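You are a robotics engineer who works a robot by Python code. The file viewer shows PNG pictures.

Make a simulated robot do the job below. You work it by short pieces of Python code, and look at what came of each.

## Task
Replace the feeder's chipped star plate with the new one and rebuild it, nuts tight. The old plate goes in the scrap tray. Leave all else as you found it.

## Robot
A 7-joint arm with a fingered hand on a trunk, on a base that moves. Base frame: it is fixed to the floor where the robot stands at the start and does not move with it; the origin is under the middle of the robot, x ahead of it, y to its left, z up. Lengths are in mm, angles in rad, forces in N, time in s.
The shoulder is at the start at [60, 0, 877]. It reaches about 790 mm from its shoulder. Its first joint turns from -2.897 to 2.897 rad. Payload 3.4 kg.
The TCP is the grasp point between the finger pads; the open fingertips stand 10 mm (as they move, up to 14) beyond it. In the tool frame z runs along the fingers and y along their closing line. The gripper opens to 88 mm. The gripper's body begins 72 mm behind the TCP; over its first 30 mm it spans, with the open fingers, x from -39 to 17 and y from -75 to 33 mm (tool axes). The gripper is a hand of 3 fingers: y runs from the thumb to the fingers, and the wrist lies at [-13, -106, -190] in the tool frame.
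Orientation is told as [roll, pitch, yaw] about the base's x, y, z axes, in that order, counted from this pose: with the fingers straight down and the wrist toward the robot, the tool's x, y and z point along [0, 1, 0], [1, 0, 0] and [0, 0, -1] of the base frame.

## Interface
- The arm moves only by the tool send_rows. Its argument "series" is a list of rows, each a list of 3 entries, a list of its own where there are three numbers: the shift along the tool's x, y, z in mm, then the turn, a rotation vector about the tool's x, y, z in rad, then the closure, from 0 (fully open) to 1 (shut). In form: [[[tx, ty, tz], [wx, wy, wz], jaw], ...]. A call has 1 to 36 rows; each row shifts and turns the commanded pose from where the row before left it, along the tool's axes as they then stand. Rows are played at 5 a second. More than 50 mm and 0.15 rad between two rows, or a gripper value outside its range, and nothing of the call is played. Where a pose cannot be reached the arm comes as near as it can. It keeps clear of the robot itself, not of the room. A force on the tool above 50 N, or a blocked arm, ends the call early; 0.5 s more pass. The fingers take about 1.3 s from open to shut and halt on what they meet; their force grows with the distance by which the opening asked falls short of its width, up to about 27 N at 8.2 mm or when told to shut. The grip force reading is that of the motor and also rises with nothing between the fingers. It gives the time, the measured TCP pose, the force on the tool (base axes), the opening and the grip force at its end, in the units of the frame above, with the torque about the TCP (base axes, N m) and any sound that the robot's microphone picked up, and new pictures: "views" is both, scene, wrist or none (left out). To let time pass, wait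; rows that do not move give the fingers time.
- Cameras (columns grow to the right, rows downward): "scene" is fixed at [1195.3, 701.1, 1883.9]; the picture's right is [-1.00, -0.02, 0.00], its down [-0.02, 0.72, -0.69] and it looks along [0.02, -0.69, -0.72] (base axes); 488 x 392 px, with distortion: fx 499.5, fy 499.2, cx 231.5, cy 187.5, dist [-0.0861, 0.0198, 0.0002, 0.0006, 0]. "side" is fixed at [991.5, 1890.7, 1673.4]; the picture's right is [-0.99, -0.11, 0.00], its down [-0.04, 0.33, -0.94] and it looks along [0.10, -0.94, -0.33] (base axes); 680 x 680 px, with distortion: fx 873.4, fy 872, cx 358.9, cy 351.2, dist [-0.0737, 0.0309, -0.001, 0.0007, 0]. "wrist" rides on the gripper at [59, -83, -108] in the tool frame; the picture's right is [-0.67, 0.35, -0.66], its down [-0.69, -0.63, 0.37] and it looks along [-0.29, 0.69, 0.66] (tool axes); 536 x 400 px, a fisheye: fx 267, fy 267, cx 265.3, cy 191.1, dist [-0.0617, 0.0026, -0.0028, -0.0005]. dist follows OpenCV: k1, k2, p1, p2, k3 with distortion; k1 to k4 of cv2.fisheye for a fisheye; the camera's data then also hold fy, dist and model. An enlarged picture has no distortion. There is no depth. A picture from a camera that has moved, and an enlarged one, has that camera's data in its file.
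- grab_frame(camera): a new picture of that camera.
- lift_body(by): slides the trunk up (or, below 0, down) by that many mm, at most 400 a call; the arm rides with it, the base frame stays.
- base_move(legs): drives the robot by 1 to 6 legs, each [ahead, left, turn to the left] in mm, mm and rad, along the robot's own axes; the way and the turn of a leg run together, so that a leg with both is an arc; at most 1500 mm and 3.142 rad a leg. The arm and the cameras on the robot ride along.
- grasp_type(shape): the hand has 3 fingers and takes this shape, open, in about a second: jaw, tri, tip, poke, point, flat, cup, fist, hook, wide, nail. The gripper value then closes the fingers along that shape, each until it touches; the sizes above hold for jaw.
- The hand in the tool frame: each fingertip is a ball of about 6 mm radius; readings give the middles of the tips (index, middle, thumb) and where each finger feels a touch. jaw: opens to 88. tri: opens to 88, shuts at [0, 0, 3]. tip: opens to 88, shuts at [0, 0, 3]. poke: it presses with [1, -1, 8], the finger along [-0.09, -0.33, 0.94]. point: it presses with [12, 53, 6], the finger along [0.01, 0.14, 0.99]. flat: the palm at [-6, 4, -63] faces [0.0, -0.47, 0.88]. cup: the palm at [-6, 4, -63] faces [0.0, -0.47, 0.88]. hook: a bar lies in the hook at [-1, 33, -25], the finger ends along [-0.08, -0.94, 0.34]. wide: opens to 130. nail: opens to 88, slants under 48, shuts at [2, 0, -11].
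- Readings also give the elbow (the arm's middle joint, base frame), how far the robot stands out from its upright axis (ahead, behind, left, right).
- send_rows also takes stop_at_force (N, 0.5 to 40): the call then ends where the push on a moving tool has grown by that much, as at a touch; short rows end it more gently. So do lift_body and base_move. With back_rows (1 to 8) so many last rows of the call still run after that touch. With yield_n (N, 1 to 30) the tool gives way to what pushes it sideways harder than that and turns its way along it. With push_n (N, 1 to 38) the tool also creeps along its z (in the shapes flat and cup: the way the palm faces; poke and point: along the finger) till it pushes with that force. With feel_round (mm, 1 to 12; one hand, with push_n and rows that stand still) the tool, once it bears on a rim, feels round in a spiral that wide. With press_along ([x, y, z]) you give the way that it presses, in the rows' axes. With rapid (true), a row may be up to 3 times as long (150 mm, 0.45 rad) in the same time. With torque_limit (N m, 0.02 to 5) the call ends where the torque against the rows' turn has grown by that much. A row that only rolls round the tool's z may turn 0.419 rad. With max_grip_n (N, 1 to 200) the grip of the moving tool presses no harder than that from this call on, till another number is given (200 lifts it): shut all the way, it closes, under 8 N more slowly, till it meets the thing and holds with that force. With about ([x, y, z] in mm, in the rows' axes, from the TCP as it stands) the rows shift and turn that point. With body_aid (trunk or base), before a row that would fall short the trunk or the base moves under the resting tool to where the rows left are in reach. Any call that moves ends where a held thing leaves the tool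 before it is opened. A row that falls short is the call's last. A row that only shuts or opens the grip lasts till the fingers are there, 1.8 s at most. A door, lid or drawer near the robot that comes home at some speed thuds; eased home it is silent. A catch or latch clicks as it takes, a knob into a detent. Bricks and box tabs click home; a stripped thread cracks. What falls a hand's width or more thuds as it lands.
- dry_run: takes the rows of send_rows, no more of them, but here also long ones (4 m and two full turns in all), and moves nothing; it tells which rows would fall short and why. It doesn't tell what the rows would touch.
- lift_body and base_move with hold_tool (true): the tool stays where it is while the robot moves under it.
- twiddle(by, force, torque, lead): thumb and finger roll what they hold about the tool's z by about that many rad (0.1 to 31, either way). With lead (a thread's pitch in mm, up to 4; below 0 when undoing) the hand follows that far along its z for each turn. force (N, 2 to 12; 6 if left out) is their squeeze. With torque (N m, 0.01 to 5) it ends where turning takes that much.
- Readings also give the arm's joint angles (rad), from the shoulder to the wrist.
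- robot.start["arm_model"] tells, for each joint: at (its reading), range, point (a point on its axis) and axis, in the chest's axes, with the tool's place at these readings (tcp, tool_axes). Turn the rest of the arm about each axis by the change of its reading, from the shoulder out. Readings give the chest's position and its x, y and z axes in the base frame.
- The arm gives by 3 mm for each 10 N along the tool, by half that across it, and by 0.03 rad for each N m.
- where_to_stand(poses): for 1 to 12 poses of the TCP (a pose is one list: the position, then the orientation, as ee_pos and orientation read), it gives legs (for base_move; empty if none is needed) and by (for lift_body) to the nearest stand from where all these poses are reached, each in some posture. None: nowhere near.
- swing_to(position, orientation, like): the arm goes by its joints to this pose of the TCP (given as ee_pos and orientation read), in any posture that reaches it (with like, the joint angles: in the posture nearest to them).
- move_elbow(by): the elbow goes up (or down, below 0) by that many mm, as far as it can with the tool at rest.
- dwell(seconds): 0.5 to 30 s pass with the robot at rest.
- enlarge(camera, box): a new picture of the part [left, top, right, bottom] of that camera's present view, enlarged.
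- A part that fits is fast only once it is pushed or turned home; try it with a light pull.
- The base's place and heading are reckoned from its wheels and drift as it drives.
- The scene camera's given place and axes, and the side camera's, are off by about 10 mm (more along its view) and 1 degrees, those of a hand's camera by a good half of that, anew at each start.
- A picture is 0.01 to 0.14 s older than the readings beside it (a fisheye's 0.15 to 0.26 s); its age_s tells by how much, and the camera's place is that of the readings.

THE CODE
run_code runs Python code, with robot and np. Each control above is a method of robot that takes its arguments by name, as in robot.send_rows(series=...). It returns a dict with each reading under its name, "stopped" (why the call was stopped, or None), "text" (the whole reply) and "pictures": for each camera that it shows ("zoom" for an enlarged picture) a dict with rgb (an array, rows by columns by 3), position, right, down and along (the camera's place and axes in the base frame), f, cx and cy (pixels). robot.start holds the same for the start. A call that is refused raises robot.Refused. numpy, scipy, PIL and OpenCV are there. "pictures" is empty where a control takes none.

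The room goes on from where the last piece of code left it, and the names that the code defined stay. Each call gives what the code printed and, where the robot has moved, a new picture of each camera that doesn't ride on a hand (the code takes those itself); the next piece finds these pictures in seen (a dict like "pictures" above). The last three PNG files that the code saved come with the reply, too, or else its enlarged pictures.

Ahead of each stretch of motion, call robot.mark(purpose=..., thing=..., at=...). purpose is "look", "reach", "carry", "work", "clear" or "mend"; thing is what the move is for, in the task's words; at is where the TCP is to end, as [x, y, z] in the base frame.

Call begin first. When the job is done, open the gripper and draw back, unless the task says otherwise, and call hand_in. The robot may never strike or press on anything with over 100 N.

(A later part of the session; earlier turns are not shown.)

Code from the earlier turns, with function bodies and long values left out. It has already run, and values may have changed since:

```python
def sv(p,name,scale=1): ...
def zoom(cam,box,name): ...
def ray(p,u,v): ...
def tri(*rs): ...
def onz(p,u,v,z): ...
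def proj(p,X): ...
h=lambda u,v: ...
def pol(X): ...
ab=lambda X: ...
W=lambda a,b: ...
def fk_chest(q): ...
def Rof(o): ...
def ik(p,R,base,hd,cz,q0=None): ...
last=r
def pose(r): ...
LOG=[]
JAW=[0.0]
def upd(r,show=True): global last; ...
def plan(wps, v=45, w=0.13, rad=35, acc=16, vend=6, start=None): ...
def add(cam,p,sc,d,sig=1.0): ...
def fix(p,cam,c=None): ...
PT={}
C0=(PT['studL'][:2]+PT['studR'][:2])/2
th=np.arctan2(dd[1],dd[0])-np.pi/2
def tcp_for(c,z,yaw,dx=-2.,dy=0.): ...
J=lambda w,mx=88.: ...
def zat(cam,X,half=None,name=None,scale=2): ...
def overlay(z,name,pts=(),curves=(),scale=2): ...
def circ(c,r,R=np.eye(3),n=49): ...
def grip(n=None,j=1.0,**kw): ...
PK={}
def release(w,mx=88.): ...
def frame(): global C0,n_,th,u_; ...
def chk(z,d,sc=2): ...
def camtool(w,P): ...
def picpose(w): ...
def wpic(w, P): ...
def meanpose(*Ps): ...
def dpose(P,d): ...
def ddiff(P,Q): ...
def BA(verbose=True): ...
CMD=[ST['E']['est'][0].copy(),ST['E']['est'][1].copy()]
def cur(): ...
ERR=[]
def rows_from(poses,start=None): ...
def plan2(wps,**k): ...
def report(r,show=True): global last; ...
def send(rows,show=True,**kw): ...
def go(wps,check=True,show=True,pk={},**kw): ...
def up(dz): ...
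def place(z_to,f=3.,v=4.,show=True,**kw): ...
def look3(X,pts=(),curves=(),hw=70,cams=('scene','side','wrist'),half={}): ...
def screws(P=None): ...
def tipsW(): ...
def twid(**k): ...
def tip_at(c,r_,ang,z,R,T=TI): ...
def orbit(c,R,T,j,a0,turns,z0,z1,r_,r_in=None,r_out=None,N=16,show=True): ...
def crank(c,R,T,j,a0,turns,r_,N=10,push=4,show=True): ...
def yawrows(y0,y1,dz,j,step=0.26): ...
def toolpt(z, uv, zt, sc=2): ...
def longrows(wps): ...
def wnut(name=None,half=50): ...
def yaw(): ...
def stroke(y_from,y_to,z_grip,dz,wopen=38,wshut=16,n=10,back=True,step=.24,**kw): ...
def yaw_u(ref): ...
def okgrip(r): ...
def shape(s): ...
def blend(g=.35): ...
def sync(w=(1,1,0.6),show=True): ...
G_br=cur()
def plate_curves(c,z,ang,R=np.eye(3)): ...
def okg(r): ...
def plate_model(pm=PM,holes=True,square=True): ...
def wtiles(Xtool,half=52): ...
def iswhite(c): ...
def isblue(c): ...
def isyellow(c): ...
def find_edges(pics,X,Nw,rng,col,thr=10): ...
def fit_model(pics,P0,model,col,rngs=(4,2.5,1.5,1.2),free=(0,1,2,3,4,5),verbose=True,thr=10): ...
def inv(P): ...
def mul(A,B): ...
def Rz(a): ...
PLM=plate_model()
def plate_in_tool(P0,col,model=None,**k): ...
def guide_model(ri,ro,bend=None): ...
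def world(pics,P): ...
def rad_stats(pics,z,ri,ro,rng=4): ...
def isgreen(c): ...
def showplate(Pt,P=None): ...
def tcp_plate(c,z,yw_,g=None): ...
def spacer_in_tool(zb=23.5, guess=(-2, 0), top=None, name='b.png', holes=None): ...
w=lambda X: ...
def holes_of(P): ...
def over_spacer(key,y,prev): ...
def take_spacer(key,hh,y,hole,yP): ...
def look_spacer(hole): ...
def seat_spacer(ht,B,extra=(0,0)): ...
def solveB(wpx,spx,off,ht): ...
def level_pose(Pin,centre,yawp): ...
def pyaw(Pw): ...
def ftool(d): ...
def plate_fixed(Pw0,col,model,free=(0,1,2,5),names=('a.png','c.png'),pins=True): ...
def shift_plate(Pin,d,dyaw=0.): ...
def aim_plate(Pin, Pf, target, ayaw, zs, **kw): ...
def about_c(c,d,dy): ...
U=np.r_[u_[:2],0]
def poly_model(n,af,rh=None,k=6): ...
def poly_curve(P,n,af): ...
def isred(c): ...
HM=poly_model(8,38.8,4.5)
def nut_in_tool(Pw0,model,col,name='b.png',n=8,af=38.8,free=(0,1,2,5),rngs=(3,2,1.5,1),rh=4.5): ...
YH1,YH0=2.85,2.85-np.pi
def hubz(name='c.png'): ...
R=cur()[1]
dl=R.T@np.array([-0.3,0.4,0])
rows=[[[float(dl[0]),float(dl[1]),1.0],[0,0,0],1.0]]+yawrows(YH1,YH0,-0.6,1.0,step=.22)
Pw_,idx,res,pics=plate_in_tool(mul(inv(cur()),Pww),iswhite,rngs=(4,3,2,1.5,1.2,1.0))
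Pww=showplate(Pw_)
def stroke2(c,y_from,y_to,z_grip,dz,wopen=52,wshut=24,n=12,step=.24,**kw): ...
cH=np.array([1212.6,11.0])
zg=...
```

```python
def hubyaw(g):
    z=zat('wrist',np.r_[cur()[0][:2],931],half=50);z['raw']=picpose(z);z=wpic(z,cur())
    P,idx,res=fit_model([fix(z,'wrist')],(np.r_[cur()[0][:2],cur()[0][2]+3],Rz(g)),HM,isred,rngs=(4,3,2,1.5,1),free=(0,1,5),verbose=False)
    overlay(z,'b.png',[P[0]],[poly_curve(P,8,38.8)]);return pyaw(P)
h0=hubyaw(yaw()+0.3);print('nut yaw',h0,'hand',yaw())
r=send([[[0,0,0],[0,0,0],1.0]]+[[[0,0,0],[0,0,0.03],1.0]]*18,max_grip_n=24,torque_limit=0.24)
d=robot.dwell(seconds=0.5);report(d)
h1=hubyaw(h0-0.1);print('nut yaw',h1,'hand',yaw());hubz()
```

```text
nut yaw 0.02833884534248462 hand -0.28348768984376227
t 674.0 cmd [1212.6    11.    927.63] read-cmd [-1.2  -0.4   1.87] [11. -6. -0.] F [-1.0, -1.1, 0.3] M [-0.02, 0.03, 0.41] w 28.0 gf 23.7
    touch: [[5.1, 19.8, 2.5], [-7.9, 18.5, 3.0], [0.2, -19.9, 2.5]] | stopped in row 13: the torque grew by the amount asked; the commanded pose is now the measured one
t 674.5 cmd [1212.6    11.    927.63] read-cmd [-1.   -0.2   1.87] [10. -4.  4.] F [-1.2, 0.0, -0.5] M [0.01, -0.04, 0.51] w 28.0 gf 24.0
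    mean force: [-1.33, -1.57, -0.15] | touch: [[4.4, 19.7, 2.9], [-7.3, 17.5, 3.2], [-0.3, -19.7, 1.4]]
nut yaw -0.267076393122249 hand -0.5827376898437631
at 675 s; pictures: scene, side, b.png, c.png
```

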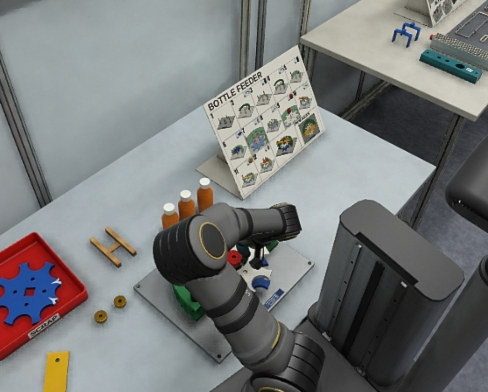

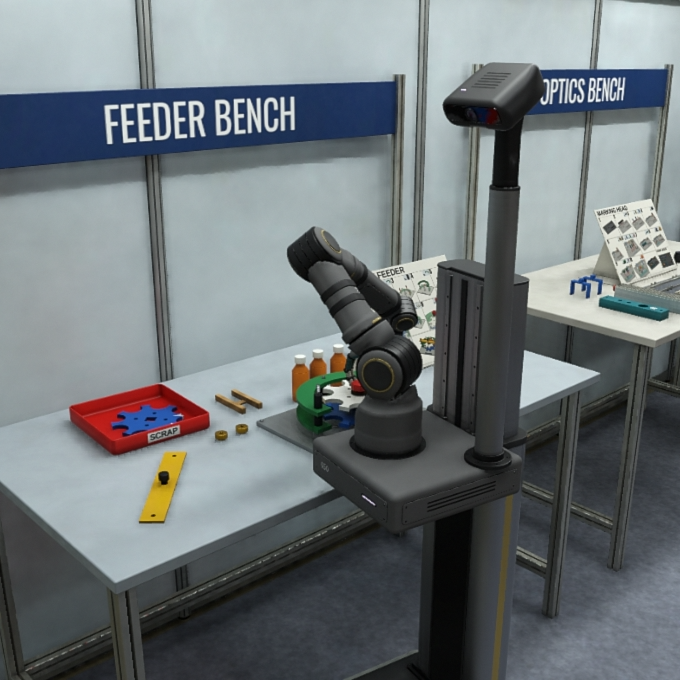

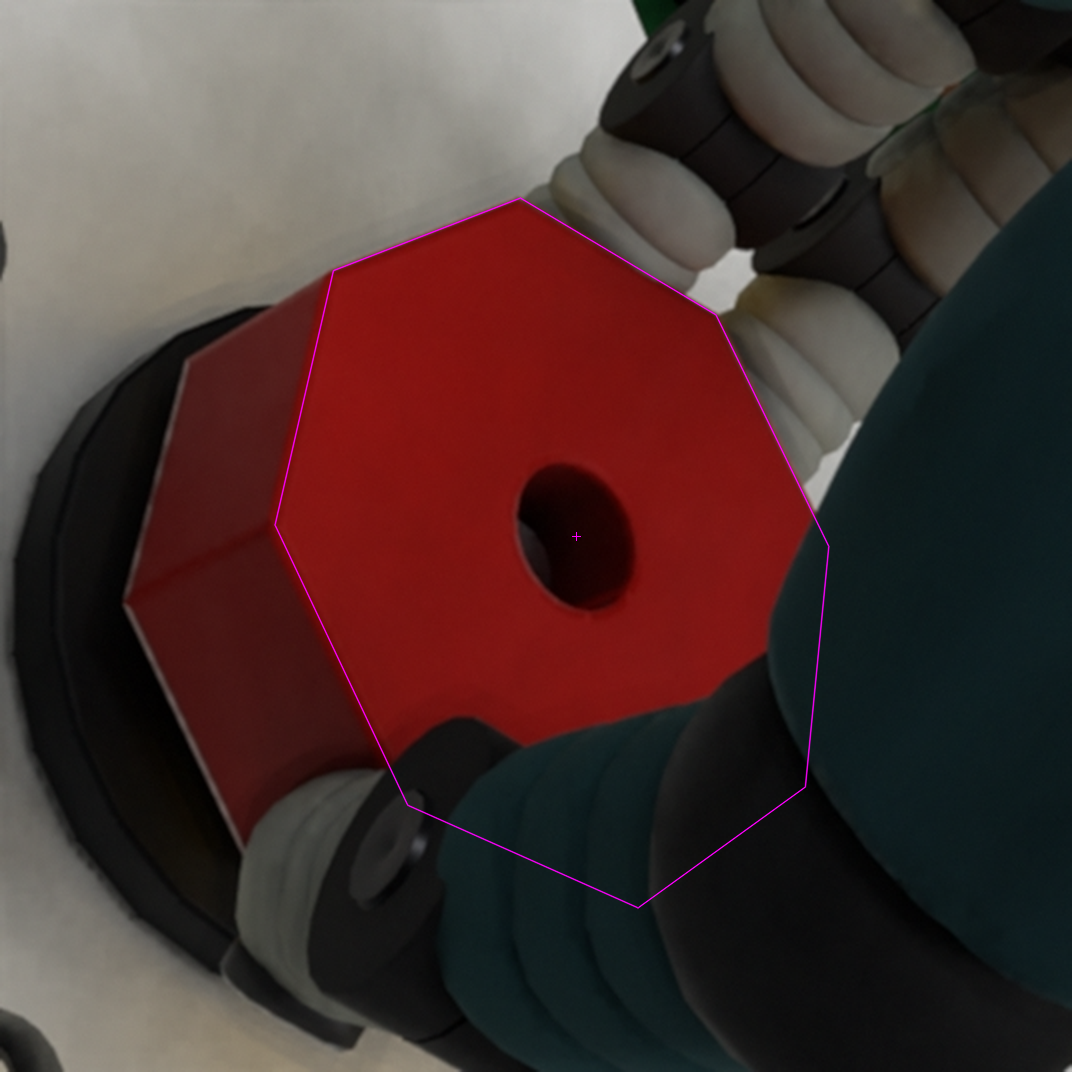

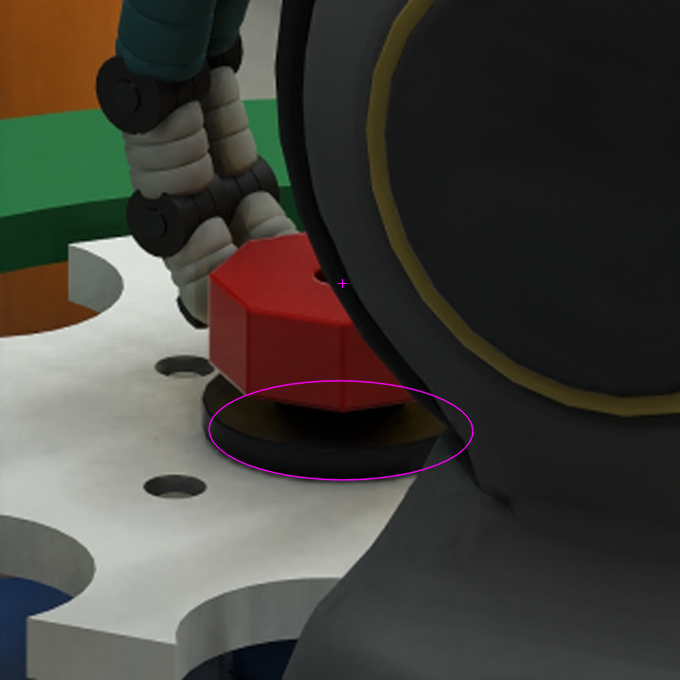

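```python
for L in LOG:
    p=np.array(L['ee_pos'])
    if L['time']<400 and (np.linalg.norm(p[:2]-C0[:2])<6 and p[2]<940 or np.linalg.norm(p[:2]-PT['studL'][:2])<8 or np.linalg.norm(p[:2]-PT['studR'][:2])<8):
        ex=[l for l in L['text'].split('\n') if 'stop' in l or 'roll' in l or 'sound' in l]
        print(L['time'],p,round(L['orientation'][2],3),'Mz',L['moment'][2],'w',L['gripper_width'],'gf',L['gripper_force'],L['shape'],' '.join(ex)[:110])
```

```text
57.3 [1294.6  110.9  991.8] -0.299 Mz 0.02 w 43.8 gf 0.1 jaw 
58.2 [1294.4  111.   991.6] -0.299 Mz -0.02 w 82.9 gf 0.0 tip 
59.4 [1296.6  110.6  959.6] -0.299 Mz 0.0 w 41.9 gf 0.1 tip 
60.1 [1295.8  109.3  956.4] -0.299 Mz 0.01 w 35.5 gf 0.1 tip 
114.2 [1292.5  110.   957.4] 0.744 Mz -0.01 w 33.5 gf 0.0 tip fingers rolled: -6.301
115.3 [1293.7  110.1 1002. ] 0.744 Mz -0.01 w 33.5 gf 0.0 tip 
138.8 [1294.9  110.7  962.4] 0.199 Mz 0.02 w 50.8 gf 3.2 tip 
140.7 [1295.5  111.4  961.6] 0.201 Mz -0.01 w 24.4 gf 5.0 tip 
141.8 [1294.5  111.8  963.6] 0.199 Mz 0.01 w 25.6 gf 7.0 tip stopped in row 3: the force on the tool changed by as much as was asked; the commanded pose now lies on the ro
143.2 [1294.7  111.3  963.3] 0.199 Mz 0.02 w 42.9 gf 0.0 tip 
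153.0 [1295.7  110.7  962.2] -0.2 Mz 0.02 w 40.5 gf 0.1 tip 
154.2 [1295.9  110.5  961.7] -0.198 Mz 0.04 w 24.8 gf 12.1 tip 
157.2 [1294.5  110.7  964.5] 2.203 Mz -0.03 w 23.8 gf 11.8 tip 
158.6 [1295.2  109.8  983.3] 2.202 Mz 0.03 w 23.7 gf 12.3 tip 
172.2 [1128.4  -88.8  955.8] -2.997 Mz -0.03 w 42.2 gf 0.1 tip 
174.0 [1129.2  -88.1  956.4] -2.999 Mz -0.12 w 26.0 gf 20.2 tip 
174.8 [1128.8  -94.4  954.9] -2.924 Mz 0.15 w 21.7 gf 20.8 tip 
175.6 [1129.7  -92.7  954.5] -2.851 Mz 0.11 w 21.9 gf 20.3 tip 
176.3 [1129.6  -92.6  954.5] -2.787 Mz -0.02 w 21.9 gf 19.8 tip 
178.5 [1134.6  -94.1  957.3] -1.389 Mz 0.06 w 10.9 gf 20.0 tip 
180.2 [1128.4  -88.9  955.6] -1.395 Mz -0.01 w 54.0 gf 0.1 tip 
182.9 [1128.8  -88.2  956.4] 2.382 Mz 0.02 w 38.9 gf 0.0 tip 
186.5 [1129.1  -89.   954.4] -1.395 Mz -0.05 w 26.5 gf 10.0 tip 
190.4 [1129.1  -89.1  956.5] 2.338 Mz 0.01 w 38.3 gf 0.0 tip 
194.1 [1129.5  -88.7  956.5] -1.551 Mz -0.01 w 24.7 gf 9.9 tip 
197.4 [1128.9  -89.4  956.2] 2.339 Mz -0.01 w 37.3 gf 0.1 tip 
201.2 [1129.   -90.6  956.9] -1.55 Mz -0.01 w 22.5 gf 10.0 tip 
204.6 [1128.8  -90.2  957. ] 2.332 Mz 0.06 w 37.6 gf 0.0 tip 
208.7 [1128.   -89.6  958. ] -1.546 Mz -0.07 w 23.5 gf 9.7 tip 
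212.3 [1129.3  -89.8  958.3] 2.336 Mz -0.02 w 38.1 gf 0.0 tip 
215.9 [1129.   -89.7  958.3] -1.546 Mz -0.02 w 22.4 gf 10.2 tip 
219.3 [1128.7  -90.1  957.8] 2.332 Mz -0.02 w 37.1 gf 0.1 tip 
223.2 [1130.1  -89.7  959.5] -1.547 Mz -0.04 w 21.1 gf 9.9 tip 
226.8 [1128.   -89.6  958.1] 2.334 Mz -0.02 w 37.5 gf 0.0 tip 
230.6 [1128.   -89.2  958.5] -1.542 Mz -0.07 w 24.4 gf 9.2 tip 
233.9 [1128.   -89.4  958.3] 2.338 Mz 0.0 w 38.0 gf 0.0 tip 
237.9 [1129.3  -89.9  960.4] -1.546 Mz -0.03 w 23.4 gf 9.7 tip 
241.4 [1128.3  -89.7  959.3] 2.333 Mz 0.0 w 38.0 gf 0.0 tip 
245.2 [1128.4  -90.1  960.3] -1.55 Mz -0.05 w 22.5 gf 9.8 tip 
248.6 [1128.   -89.4  959.5] 2.331 Mz -0.03 w 37.3 gf 0.1 tip 
252.3 [1127.3  -88.7  961.5] -1.548 Mz -0.07 w 23.1 gf 10.1 tip 
256.8 [1128.4  -90.7  960.9] 2.333 Mz 0.01 w 35.6 gf 0.1 tip 
260.5 [1128.   -89.7  964. ] -1.553 Mz 0.02 w 23.2 gf 9.8 tip 
262.1 [1129.   -89.6  984.9] -1.556 Mz -0.04 w 23.2 gf 10.0 tip 
294.8 [1211.4   10.4  929.4] -0.294 Mz -0.01 w 55.3 gf 0.1 jaw 
295.9 [1211.3    8.7  928.4] -0.294 Mz 0.02 w 45.9 gf 0.0 jaw 
297.1 [1211.2    8.7  928.3] -0.295 Mz -0.03 w 33.2 gf 14.4 jaw 
297.7 [1210.9    8.5  928.1] -0.249 Mz -0.13 w 33.0 gf 13.8 jaw 
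298.4 [1211.     8.2  928.4] -0.2 Mz -0.19 w 33.0 gf 14.1 jaw 
299.1 [1211.2    8.2  928.2] -0.159 Mz -0.29 w 33.0 gf 14.3 jaw 
299.7 [1211.5    8.2  928.1] -0.105 Mz -0.24 w 33.0 gf 13.3 jaw 
300.4 [1211.3    8.8  928. ] -0.051 Mz -0.29 w 33.3 gf 14.0 jaw 
301.0 [1211.3    9.1  928. ] -0.002 Mz -0.23 w 33.3 gf 13.5 jaw 
301.6 [1211.9    9.6  929. ] 0.045 Mz -0.13 w 33.3 gf 13.4 jaw 
304.6 [1211.6   11.2  929.2] 2.852 Mz -0.03 w 33.1 gf 13.9 jaw 
308.5 [1210.6   10.2  929. ] -0.296 Mz -0.01 w 50.5 gf 0.0 jaw 
312.8 [1211.3   10.6  927.8] 2.848 Mz -0.03 w 32.1 gf 12.1 jaw 
316.7 [1210.8   10.2  927.8] -0.298 Mz 0.01 w 52.5 gf 0.0 jaw 
320.9 [1213.2   10.7  930.1] 2.852 Mz -0.03 w 32.4 gf 12.2 jaw 
324.8 [1211.3   10.2  929.2] -0.294 Mz 0.0 w 51.1 gf 0.1 jaw 
328.9 [1212.6   10.9  928.3] 2.845 Mz -0.03 w 32.2 gf 11.4 jaw 
332.8 [1210.5   10.7  929.8] -0.298 Mz -0.01 w 50.4 gf 0.0 jaw 
337.0 [1210.5   10.9  929.9] 2.845 Mz -0.01 w 33.6 gf 11.6 jaw 
341.0 [1211.3    9.7  930.8] -0.298 Mz 0.01 w 50.7 gf 0.1 jaw 
345.2 [1211.1   11.2  930.8] 2.85 Mz -0.03 w 32.6 gf 12.0 jaw 
349.0 [1211.3    9.   930.4] -0.298 Mz 0.02 w 53.5 gf 0.0 jaw 
353.2 [1211.7   12.2  931.9] 2.85 Mz -0.04 w 32.2 gf 11.7 jaw 
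357.2 [1212.2   10.7  933. ] -0.299 Mz -0.01 w 51.9 gf 0.0 jaw 
361.3 [1213.3   10.6  935.6] 2.846 Mz -0.01 w 31.9 gf 11.4 jaw
at 675 s; pictures: none, as the robot has not moved
```

```python
robot.mark(purpose='clear',thing='hub nut',at=[float(x) for x in up(70)])
r=send([[[0,0,0],[0,0,-0.03],J(52)]],False)
print([ab(PT[k]) for k in ('brLb','brLf','brRf','studL','studR','knob')])
def bridge_model(L=149.,Wd=23.5):
    P=[];N=[]
    for x in np.arange(-144,145,8.):
        for s in (-1,1): P.append([x,s*Wd,0]);N.append([0,s,0])
    for y in np.arange(-20,21,4.):
        for s in (-1,1): P.append([s*L,y,0]);N.append([s,0,0])
    for s in (-1,1):
        for a in np.arange(20)*np.pi/10: d=np.array([np.cos(a),np.sin(a),0]);P.append(np.array([s*130,0,0])+5*d);N.append(-d)
    return np.array(P,float),np.array(N,float)
def bridge_curves(P,L=149.,Wd=23.5): return [P[0]+c@P[1].T for c in [np.array([[L,Wd,0],[-L,Wd,0],[-L,-Wd,0],[L,-Wd,0],[L,Wd,0.]]),circ([130,0,0],5),circ([-130,0,0],5)]]
PB0=(np.r_[PK['br_read'][0][:2],827.3],Rz(1.775))
zs=[zat('side',PB0[0],half=50),zat('scene',PB0[0]+PB0[1]@[-120,0,0],half=30)]
overlay(zs[0],'a.png',[],bridge_curves(PB0));overlay(zs[1],'b.png',[],bridge_curves(PB0))
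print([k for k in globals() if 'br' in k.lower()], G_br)
```

```text
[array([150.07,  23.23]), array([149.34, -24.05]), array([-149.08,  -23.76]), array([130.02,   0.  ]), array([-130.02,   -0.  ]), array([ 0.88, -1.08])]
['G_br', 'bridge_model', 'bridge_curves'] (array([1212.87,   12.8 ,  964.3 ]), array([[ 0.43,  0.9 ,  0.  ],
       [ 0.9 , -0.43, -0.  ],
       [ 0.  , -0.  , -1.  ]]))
at 676 s; pictures: scene, side, a.png, b.png
```

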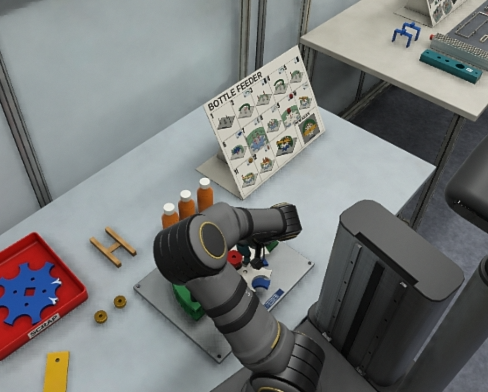

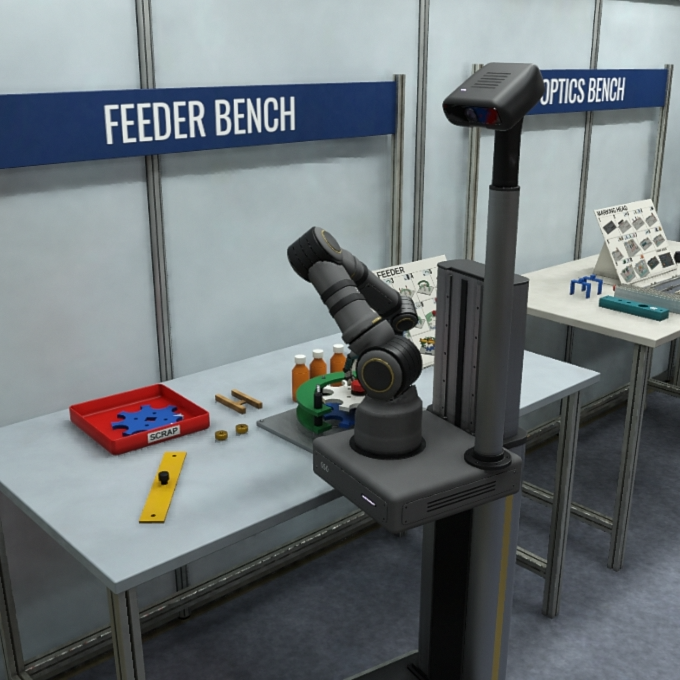

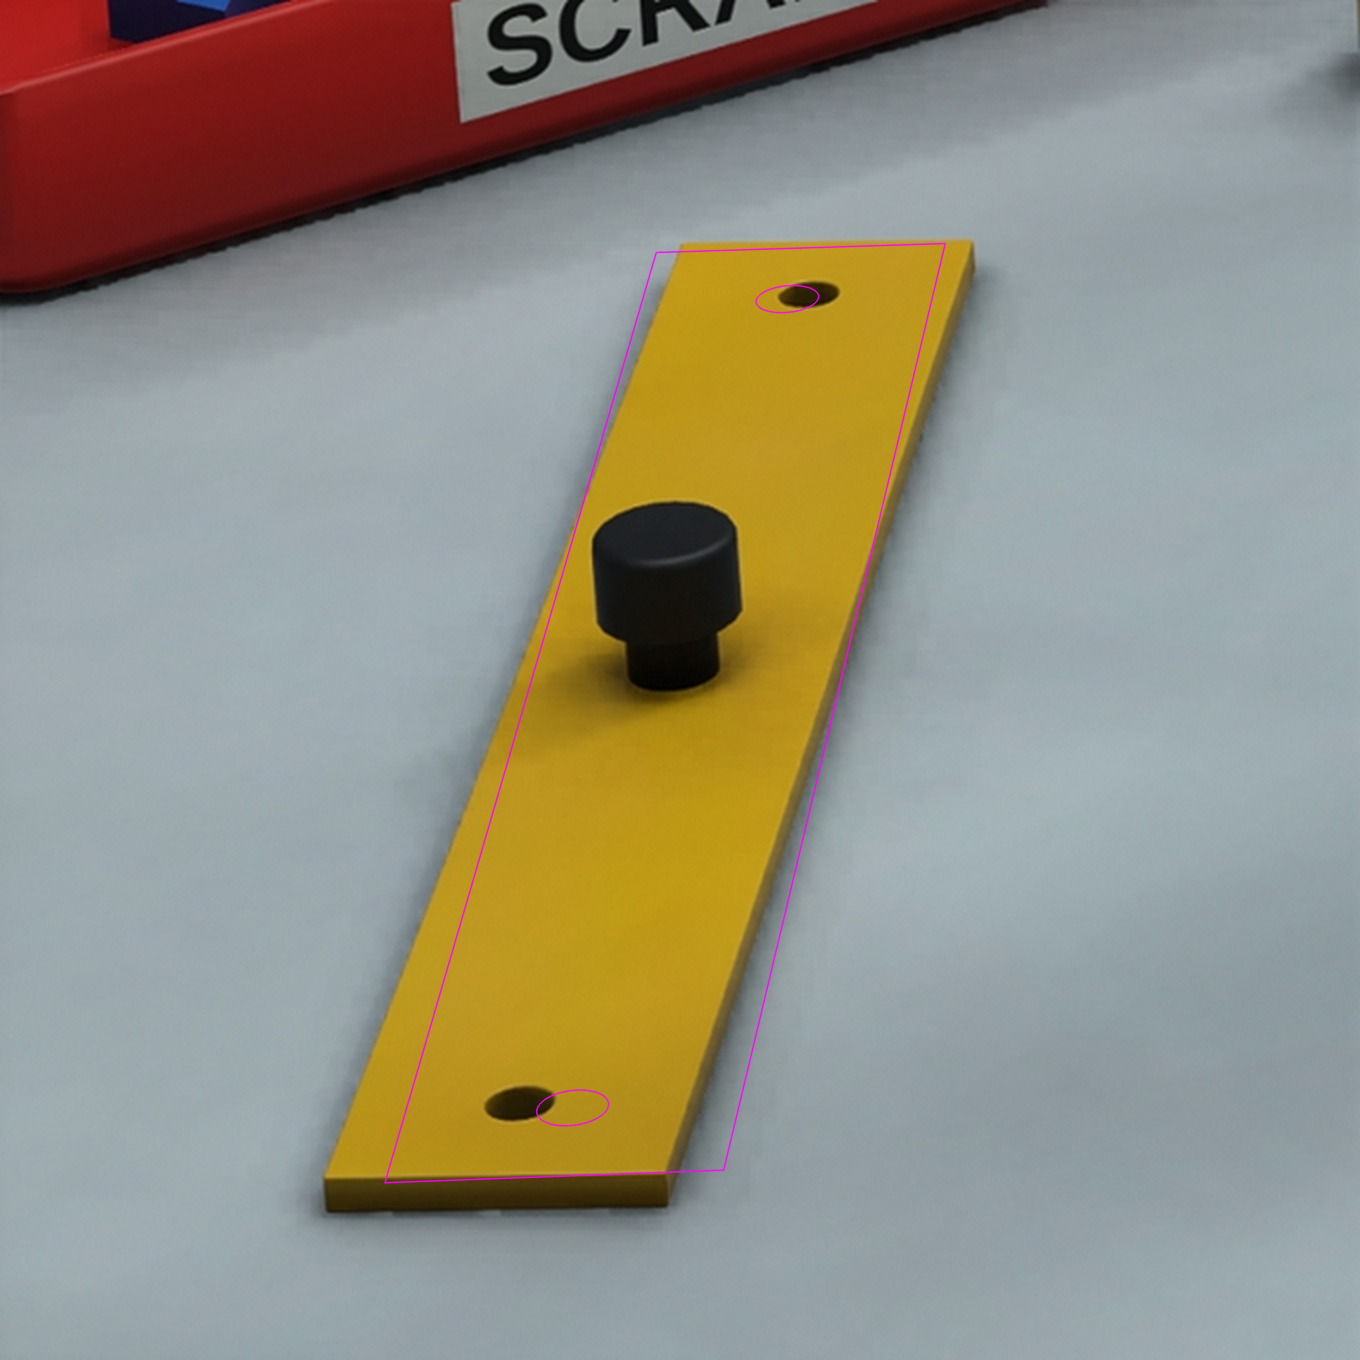

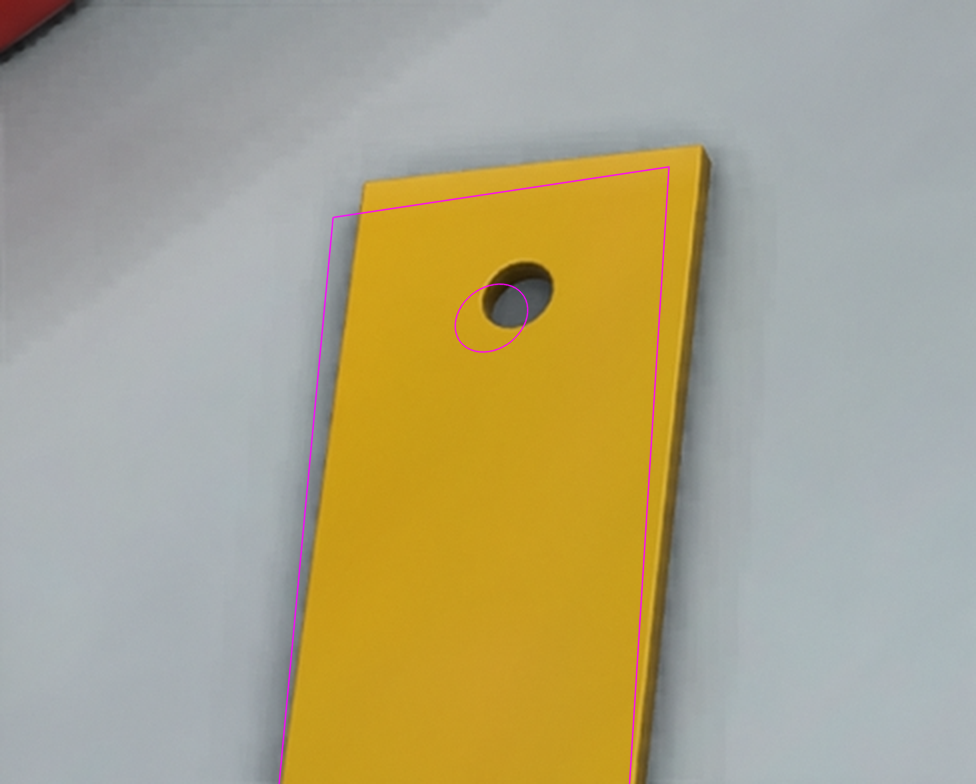

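```python
BM=bridge_model(149.7,24.)
hA=onz(fix(zs[1],'scene'),*h(517,294),827.3);hB=onz(fix(zs[0],'side'),*h(520,1103),827.3);print(hA,hB,np.linalg.norm(hA-hB))
PB0=((hA+hB)/2,Rz(np.arctan2(*(hB-hA)[[1,0]])))
PBr,idx,res=fit_model([fix(z,z['cam']) for z in zs],PB0,BM,isyellow,rngs=(3,2,1.5,1),free=(0,1,5));print(PBr[0],pyaw(PBr))
yBr=pyaw(PBr)-1.325;GK=np.array([-2.0,1.0]);TB=tcp_plate(PBr[0],848.0,yBr,GK)
sync();p,R=cur()
robot.mark(purpose='reach',thing='bridge',at=[float(x) for x in TB])
r=go([(np.r_[p[:2],1000],yaw()+0.1,J(52)),(np.r_[W(250,10)[:2],1000],-0.05,J(46)),(np.r_[TB[:2],930],yBr,J(42)),(np.r_[TB[:2],872],yBr,J(42))],pk=dict(v=45,rad=40))
print(last['joint angles'])
def bridge_in_tool(P0,rngs=(4,3,2,1.5,1),free=(0,1,2,3,4,5),name='b.png'):
    key=np.array([[130,0,0],[-130,0,0],[80,0,0],[-80,0,0],[30,0,0],[-30,0,0.]])
    pics=wtiles(P0[0]+key@P0[1].T);P,idx,res=fit_model(pics,P0,BM,isyellow,rngs=rngs,free=free)
    Pw=mul(cur(),P);print('in tool',P[0],'| world',Pw[0],'tilt deg (along,across)',np.degrees([Pw[1][2,0],Pw[1][2,1]]),'yaw',round(pyaw(Pw),4),'ends n',(BM[0][idx,0]>120).sum(),(BM[0][idx,0]<-120).sum())
    return P,Pw
Pk,Pkw=bridge_in_tool(mul(inv(cur()),PBr))
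wz=robot.grab_frame(camera='wrist')['pictures']['wrist'];wz['cam']='wrist';overlay(wpic(wz,cur()),'b.png',[Pkw[0]+[0,0,24]],bridge_curves(Pkw))
z2=zat('side',PBr[0]+[0,0,25],half=24);overlay(z2,'a.png',[PBr[0]+[0,0,24],cur()[0]],[circ(PBr[0]+[0,0,24],11)],scale=1)
```

```text
[1595.15  236.5   827.3 ] [1552.91  494.46  827.3 ] 261.3966766789748
fit n 169 med|r| 0.279 inl 0.54
[1574.42  365.57  827.3 ] 1.732508571714097
sync [ -1.     0.1    1.57  12.39  -6.59 -14.27] [  1.11   1.02   1.91  11.62  -8.2  -16.65]
t 679.5 cmd [1572.71  367.01  872.  ] read-cmd [-0.21 -0.61 -0.2 ] [-5.  1. -2.] F [-0.7, 0.4, 0.0] M [0.0, -0.04, 0.01] w 41.7 gf 0.1
[-0.213, 1.164, -1.216, 2.004, -1.098, -1.075, 1.421]
fit n 175 med|r| 0.059 inl 0.89
in tool [-2.4   0.54 45.09] | world [1574.15  365.03  826.91] tilt deg (along,across) [0.2  0.43] yaw 1.7353 ends n 59 37
at 680 s; pictures: scene, side, b.png, a.png
```

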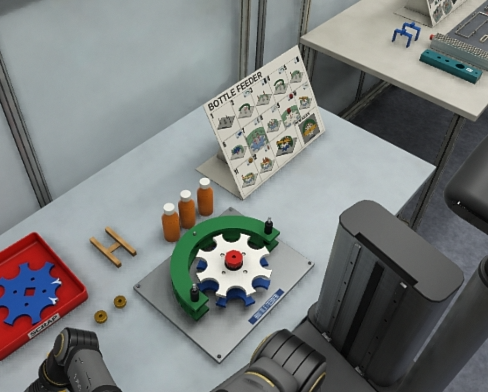

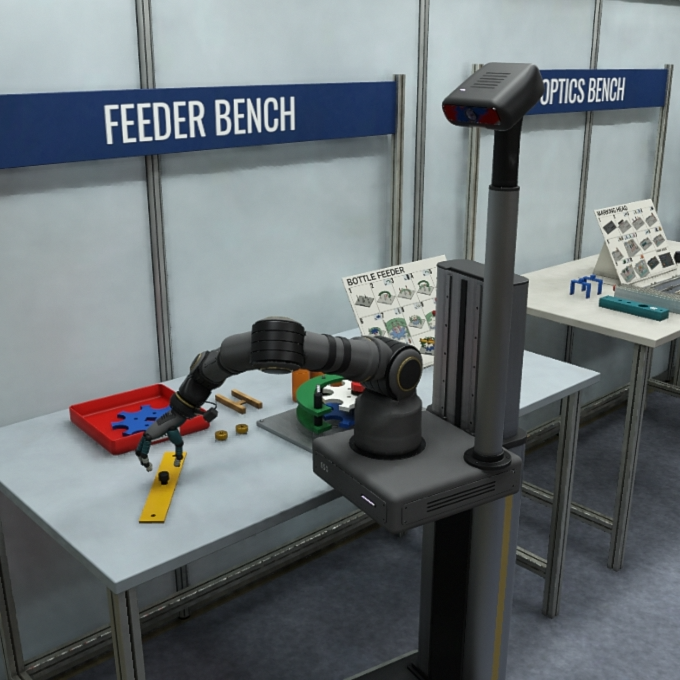

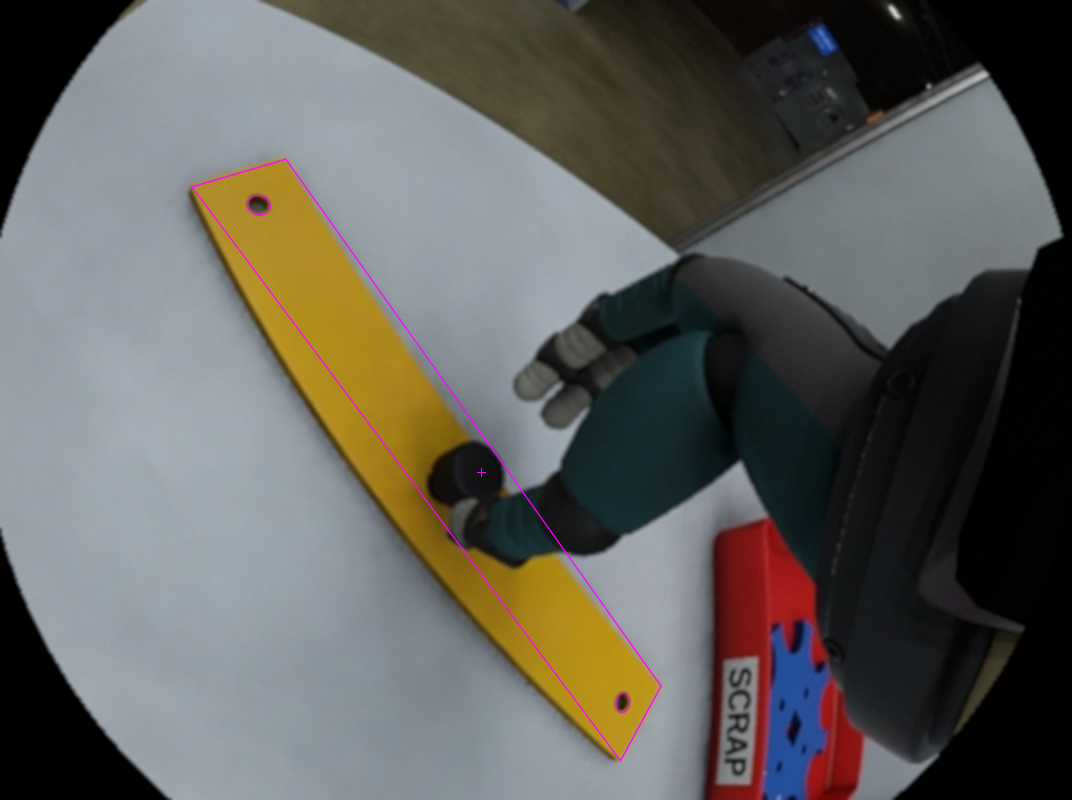

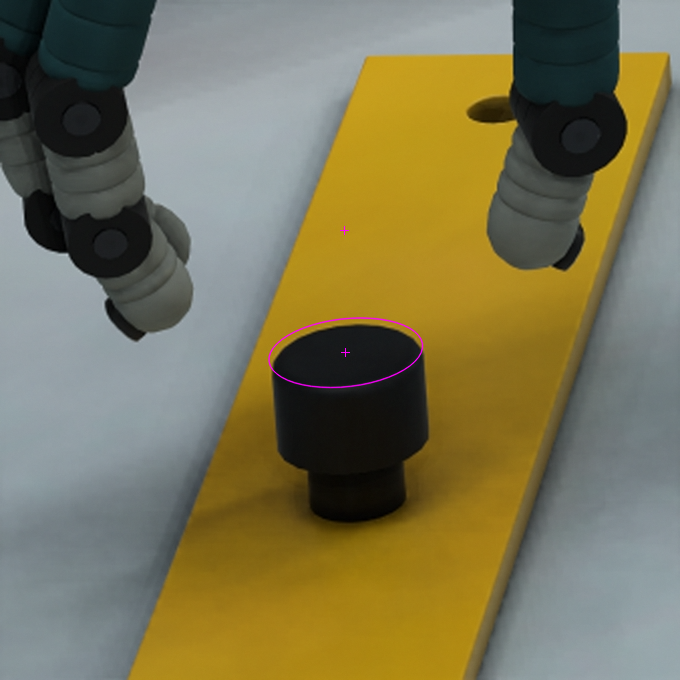

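```python
zF=zat('scene',np.r_[C0[:2],920],half=70);overlay(zF,'a.png',[PT['studL'],PT['studR']],plate_curves(C0[:2],905.8,th))
TB=tcp_plate(Pkw[0],Pkw[0][2]+20.3,yBr,GK)
r=go([(np.r_[TB[:2],860],yBr,J(40)),(TB,yBr,J(36))],pk=dict(v=10))
r=grip(14)
robot.mark(purpose='carry',thing='bridge',at=[float(C0[0]),float(C0[1]),964.3])
r=go([(TB+[0,0,25],yBr,1.0)],pk=dict(v=8))
Pk,Pkw=bridge_in_tool((np.array([GK[0],GK[1],20.3]),Pk[1]),rngs=(6,5,4,3,2,1.5,1))
wz=robot.grab_frame(camera='wrist')['pictures']['wrist'];wz['cam']='wrist';overlay(wpic(wz,cur()),'b.png',[Pkw[0]+[0,0,24]],bridge_curves(Pkw)[1:])
```

```text
t 680.7 cmd [1572.44  366.47  847.21] read-cmd [ 0.86 -1.07 -1.31] [-5.  1. -2.] F [0.4, -0.9, 0.4] M [0.02, -0.02, 0.0] w 36.3 gf 0.0
t 683.4 cmd [1572.44  366.47  847.21] read-cmd [ 0.56 -1.37 -1.31] [-5.  1. -2.] F [0.4, 0.4, 1.2] M [-0.01, -0.02, 0.0] w 13.8 gf 13.7
    mean force: [0.11, 0.46, 0.34] | touch: [[3.1, 9.1, 4.2], [-6.4, 9.3, 3.3], [-0.2, -11.4, 2.4]]
   tips [[5.0, 12.8, 4.3], [-10.3, 12.1, 3.2], [0.0, -15.5, 1.7]]
t 684.6 cmd [1572.44  366.47  872.21] read-cmd [ 0.36 -2.67 -4.31] [-5.  1. -2.] F [-0.8, 0.2, -1.7] M [-0.01, -0.01, 0.01] w 12.2 gf 13.9
    touch: [[3.1, 9.0, 4.4], [-7.6, 7.9, 3.4], [0.8, -11.4, 3.3]]
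fit n 159 med|r| 0.067 inl 0.9
in tool [-1.64 -0.33 20.48] | world [1572.79  364.84  851.73] tilt deg (along,across) [-0.23  0.99] yaw 1.7167 ends n 55 37
at 685 s; pictures: scene, side, a.png, b.png
```

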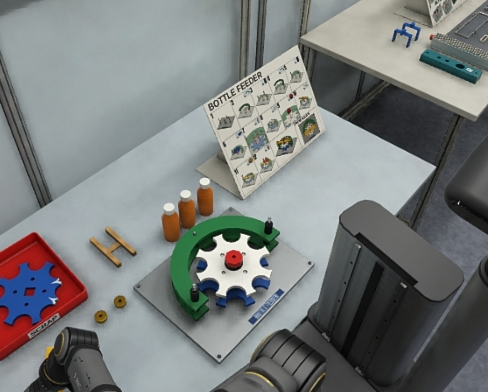

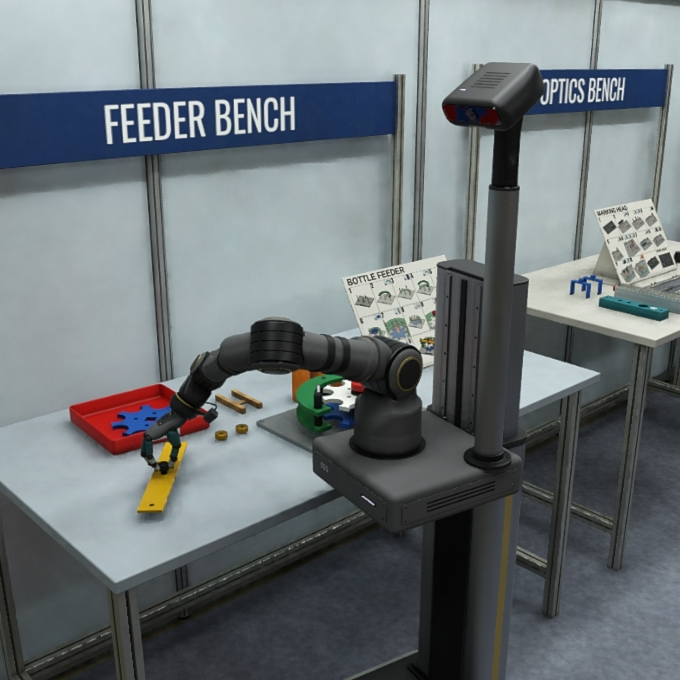

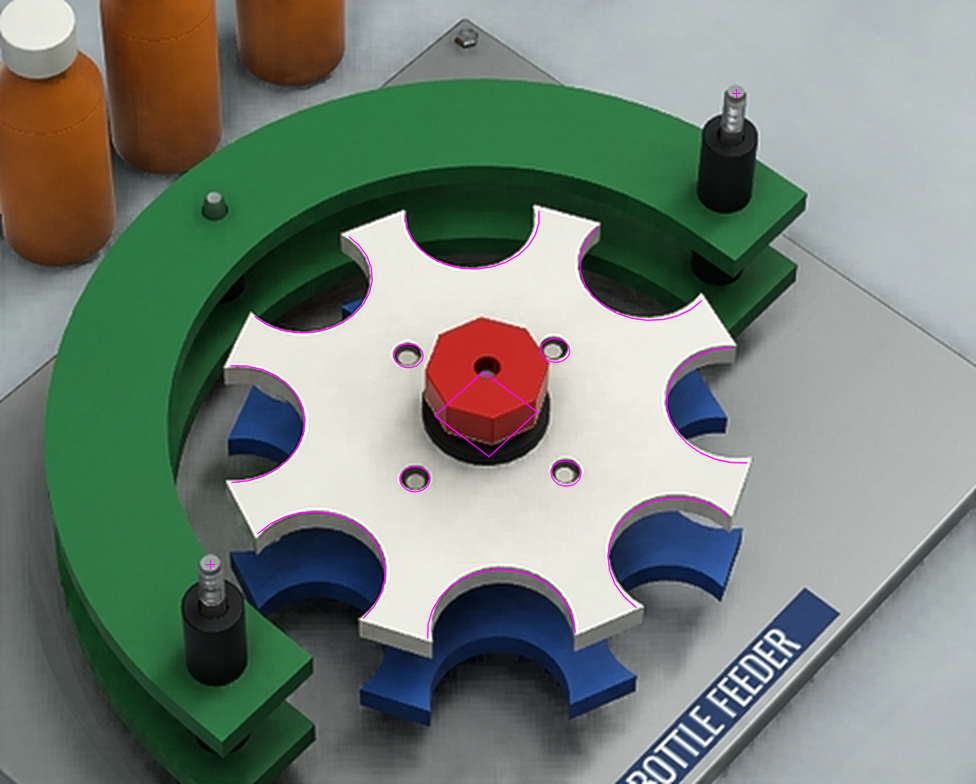

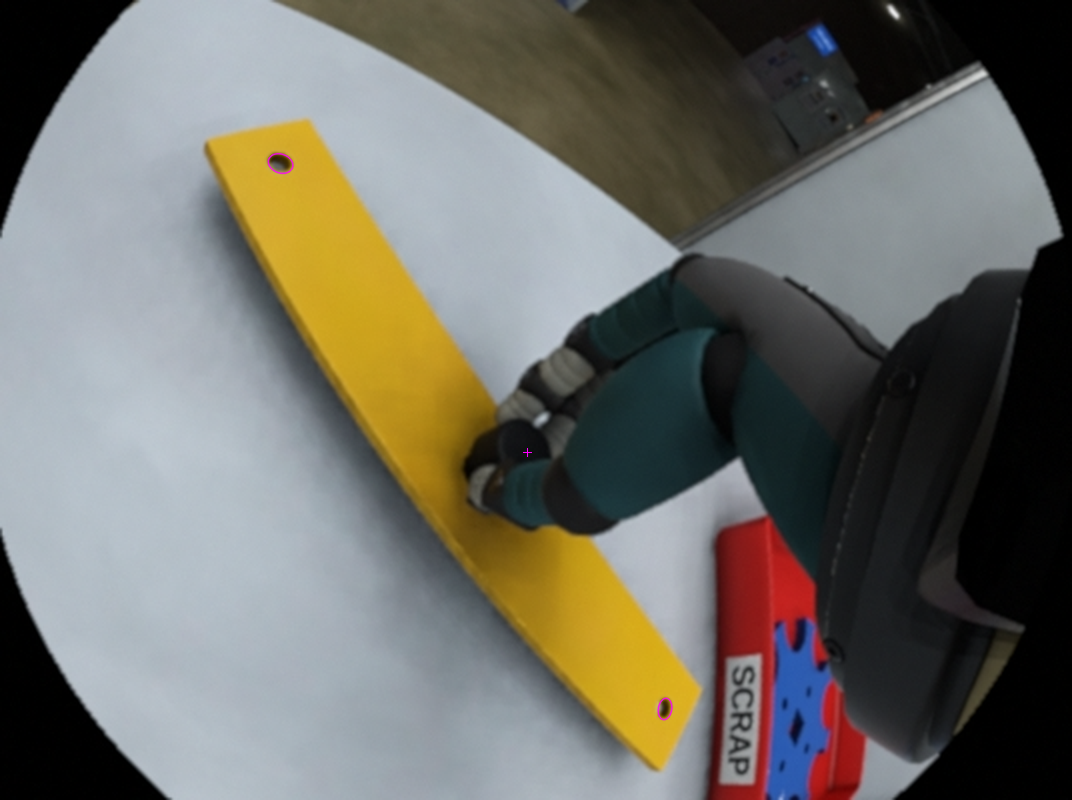

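```python
sync();Pkw=mul(cur(),Pk);aU=th+np.pi/2
Pa=level_pose(Pk,np.r_[Pkw[0][:2],1000],pyaw(Pkw));Pb_=level_pose(Pk,np.r_[C0[:2],1000],aU);Pc=level_pose(Pk,np.r_[C0[:2],976],aU)
r=go([(Pa[0],Pa[1],1.0),(Pb_[0],Pb_[1],1.0),(Pc[0],Pc[1],1.0)],pk=dict(v=32,rad=30,acc=10,vend=4,w=0.08))
print(last['joint angles'])
Pk,Pkw=bridge_in_tool(Pk,rngs=(6,5,4,3,2,1.5,1))
zL=zat('side',PT['studL'],half=18);zR=zat('scene',PT['studR'],half=20);zL2=zat('scene',PT['studL'],half=20)
overlay(zL,'a.png',[PT['studL']],bridge_curves(Pkw),scale=1);overlay(zR,'b.png',[PT['studR']],bridge_curves(Pkw),scale=1);overlay(zL2,'c.png',[PT['studL']],bridge_curves(Pkw),scale=1)
```

```text
sync [ 0.36 -2.67 -4.31 -4.86  1.17 -1.5 ] [ 0.58 -0.2  -3.67 -5.08 -0.3  -1.  ]
t 690.7 cmd [1212.52   12.33  996.48] read-cmd [-0.52 -0.13  1.82] [ 4.  0. -4.] F [0.2, 0.3, -2.2] M [-0.01, -0.02, 0.04] w 12.3 gf 14.2
    touch: [[3.9, 8.2, 4.0], [-7.8, 9.2, 2.9], [-0.6, -11.1, 2.8]]
[0.901, 0.459, -1.524, 2.218, -1.845, -1.148, 1.145]
fit n 166 med|r| 0.07 inl 0.96
in tool [-2.74 -0.62 20.68] | world [1211.13    9.94  975.8 ] tilt deg (along,across) [-0.6   0.78] yaw 0.8754 ends n 59 37
at 691 s; pictures: scene, side, a.png, b.png, c.png
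```

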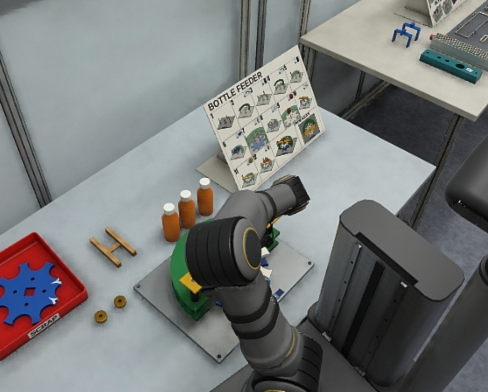

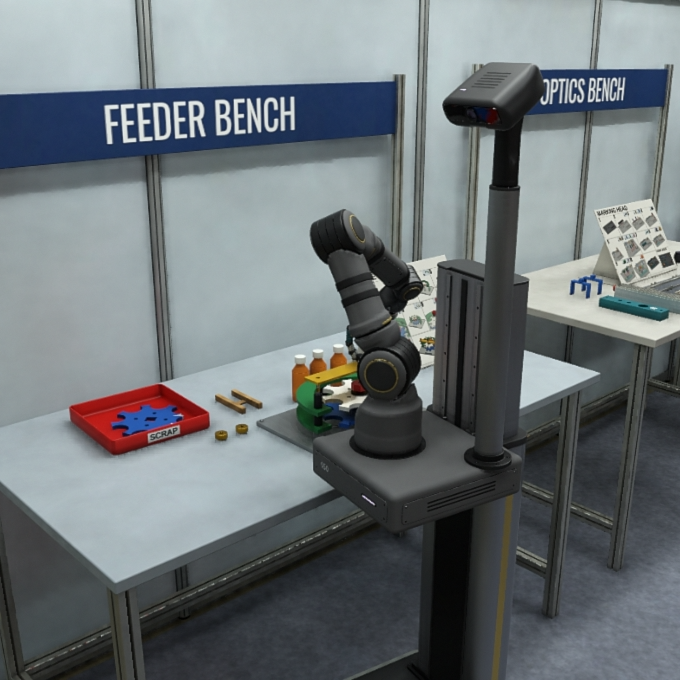

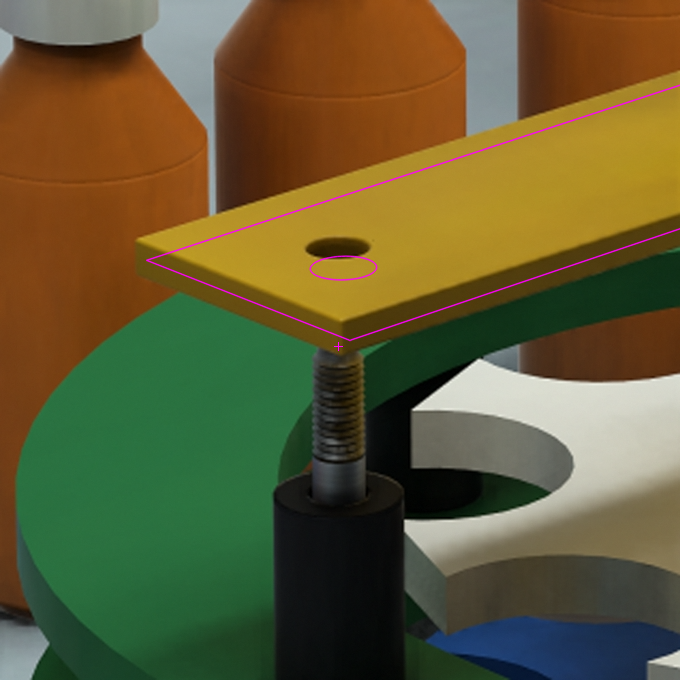

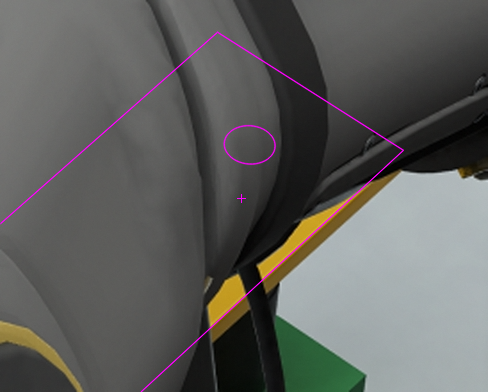

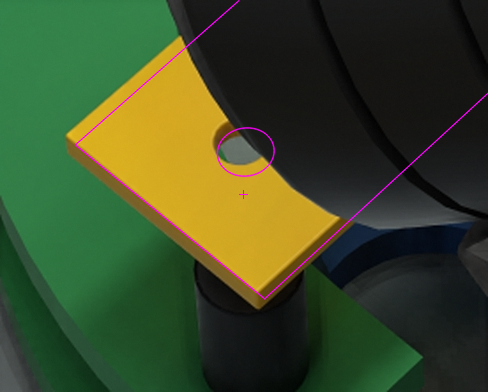

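```python
PWs,idx,res=fit_model([fix(zF,'scene')],(np.r_[C0[:2],905.8],Rz(th)),PLM,iswhite,rngs=(2,1.5,1),free=(0,1,5));print(PWs[0],np.degrees(pyaw(PWs)-th))
def bridge_check(Pk,Pkw,guess=np.zeros(3)):
    zs=[zat('side',PT['studL']-40*U,half=36),zat('scene',PT['studR'],half=24),zat('scene',PT['studL'],half=24),zat('scene',np.r_[C0[:2],960],half=60)]
    Pf,idx,res=fit_model([fix(z,z['cam']) for z in zs],(Pkw[0]+guess,Pkw[1]),BM,isyellow,rngs=(4,3,2,1.5,1),free=(0,1,2,5))
    def errs(P):
        L=P[0]+P[1]@[130,0,-6];R_=P[0]+P[1]@[-130,0,-6]
        return 'L ab',ab(L)-ab(PT['studL']),'z',round(L[2],1),'R ab',ab(R_)-ab(PT['studR']),'z',round(R_[2],1)
    print('fixed',*errs(Pf),'n R end',(BM[0][idx,0]<-60).sum())
    Pw_,idx,res,pics=plate_in_tool(mul(inv(cur()),(PWs[0]-guess,PWs[1])),iswhite,rngs=(4,3,2,1.5,1.2,1.0))
    Pg=mul(mul(PWs,inv(Pw_)),Pk);print('wrist',*errs(Pg))
    overlay(zs[0],'a.png',[PT['studL']],bridge_curves(Pf),scale=1)
    Pt_=mul(PWs,inv(Pw_))
    ims=[]
    for k in ('studL','studR'):
        X=cur()[0]+cur()[1]@(Pt_[1].T@(PT[k]+[0,0,-12]-Pt_[0]));z=zat('wrist',X,half=30);z=wpic(z,Pt_)
        overlay(z,'b.png' if k=='studL' else 'c.png',[PT[k]],bridge_curves(Pg)[1:]+[circ(np.r_[PT[k][:2],zz],10) for zz in (938,905.8)],scale=1)
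    return Pf,Pg
Pf,Pg=bridge_check(Pk,Pkw,np.array([0.5,0.5,2.8]))
```

```text
fit n 257 med|r| 0.176 inl 0.78
[1212.11   10.07  905.8 ] 0.4731079249898703
fit n 120 med|r| 0.116 inl 0.94
fixed L ab [-0.96  0.51] z 971.5 R ab [-0.87 -4.04] z 974.2 n R end 5
fit n 281 med|r| 0.115 inl 0.83
wrist L ab [-1.26 -0.31] z 971.7 R ab [-1.23 -1.09] z 972.1
at 691 s; pictures: a.png, b.png, c.png
```

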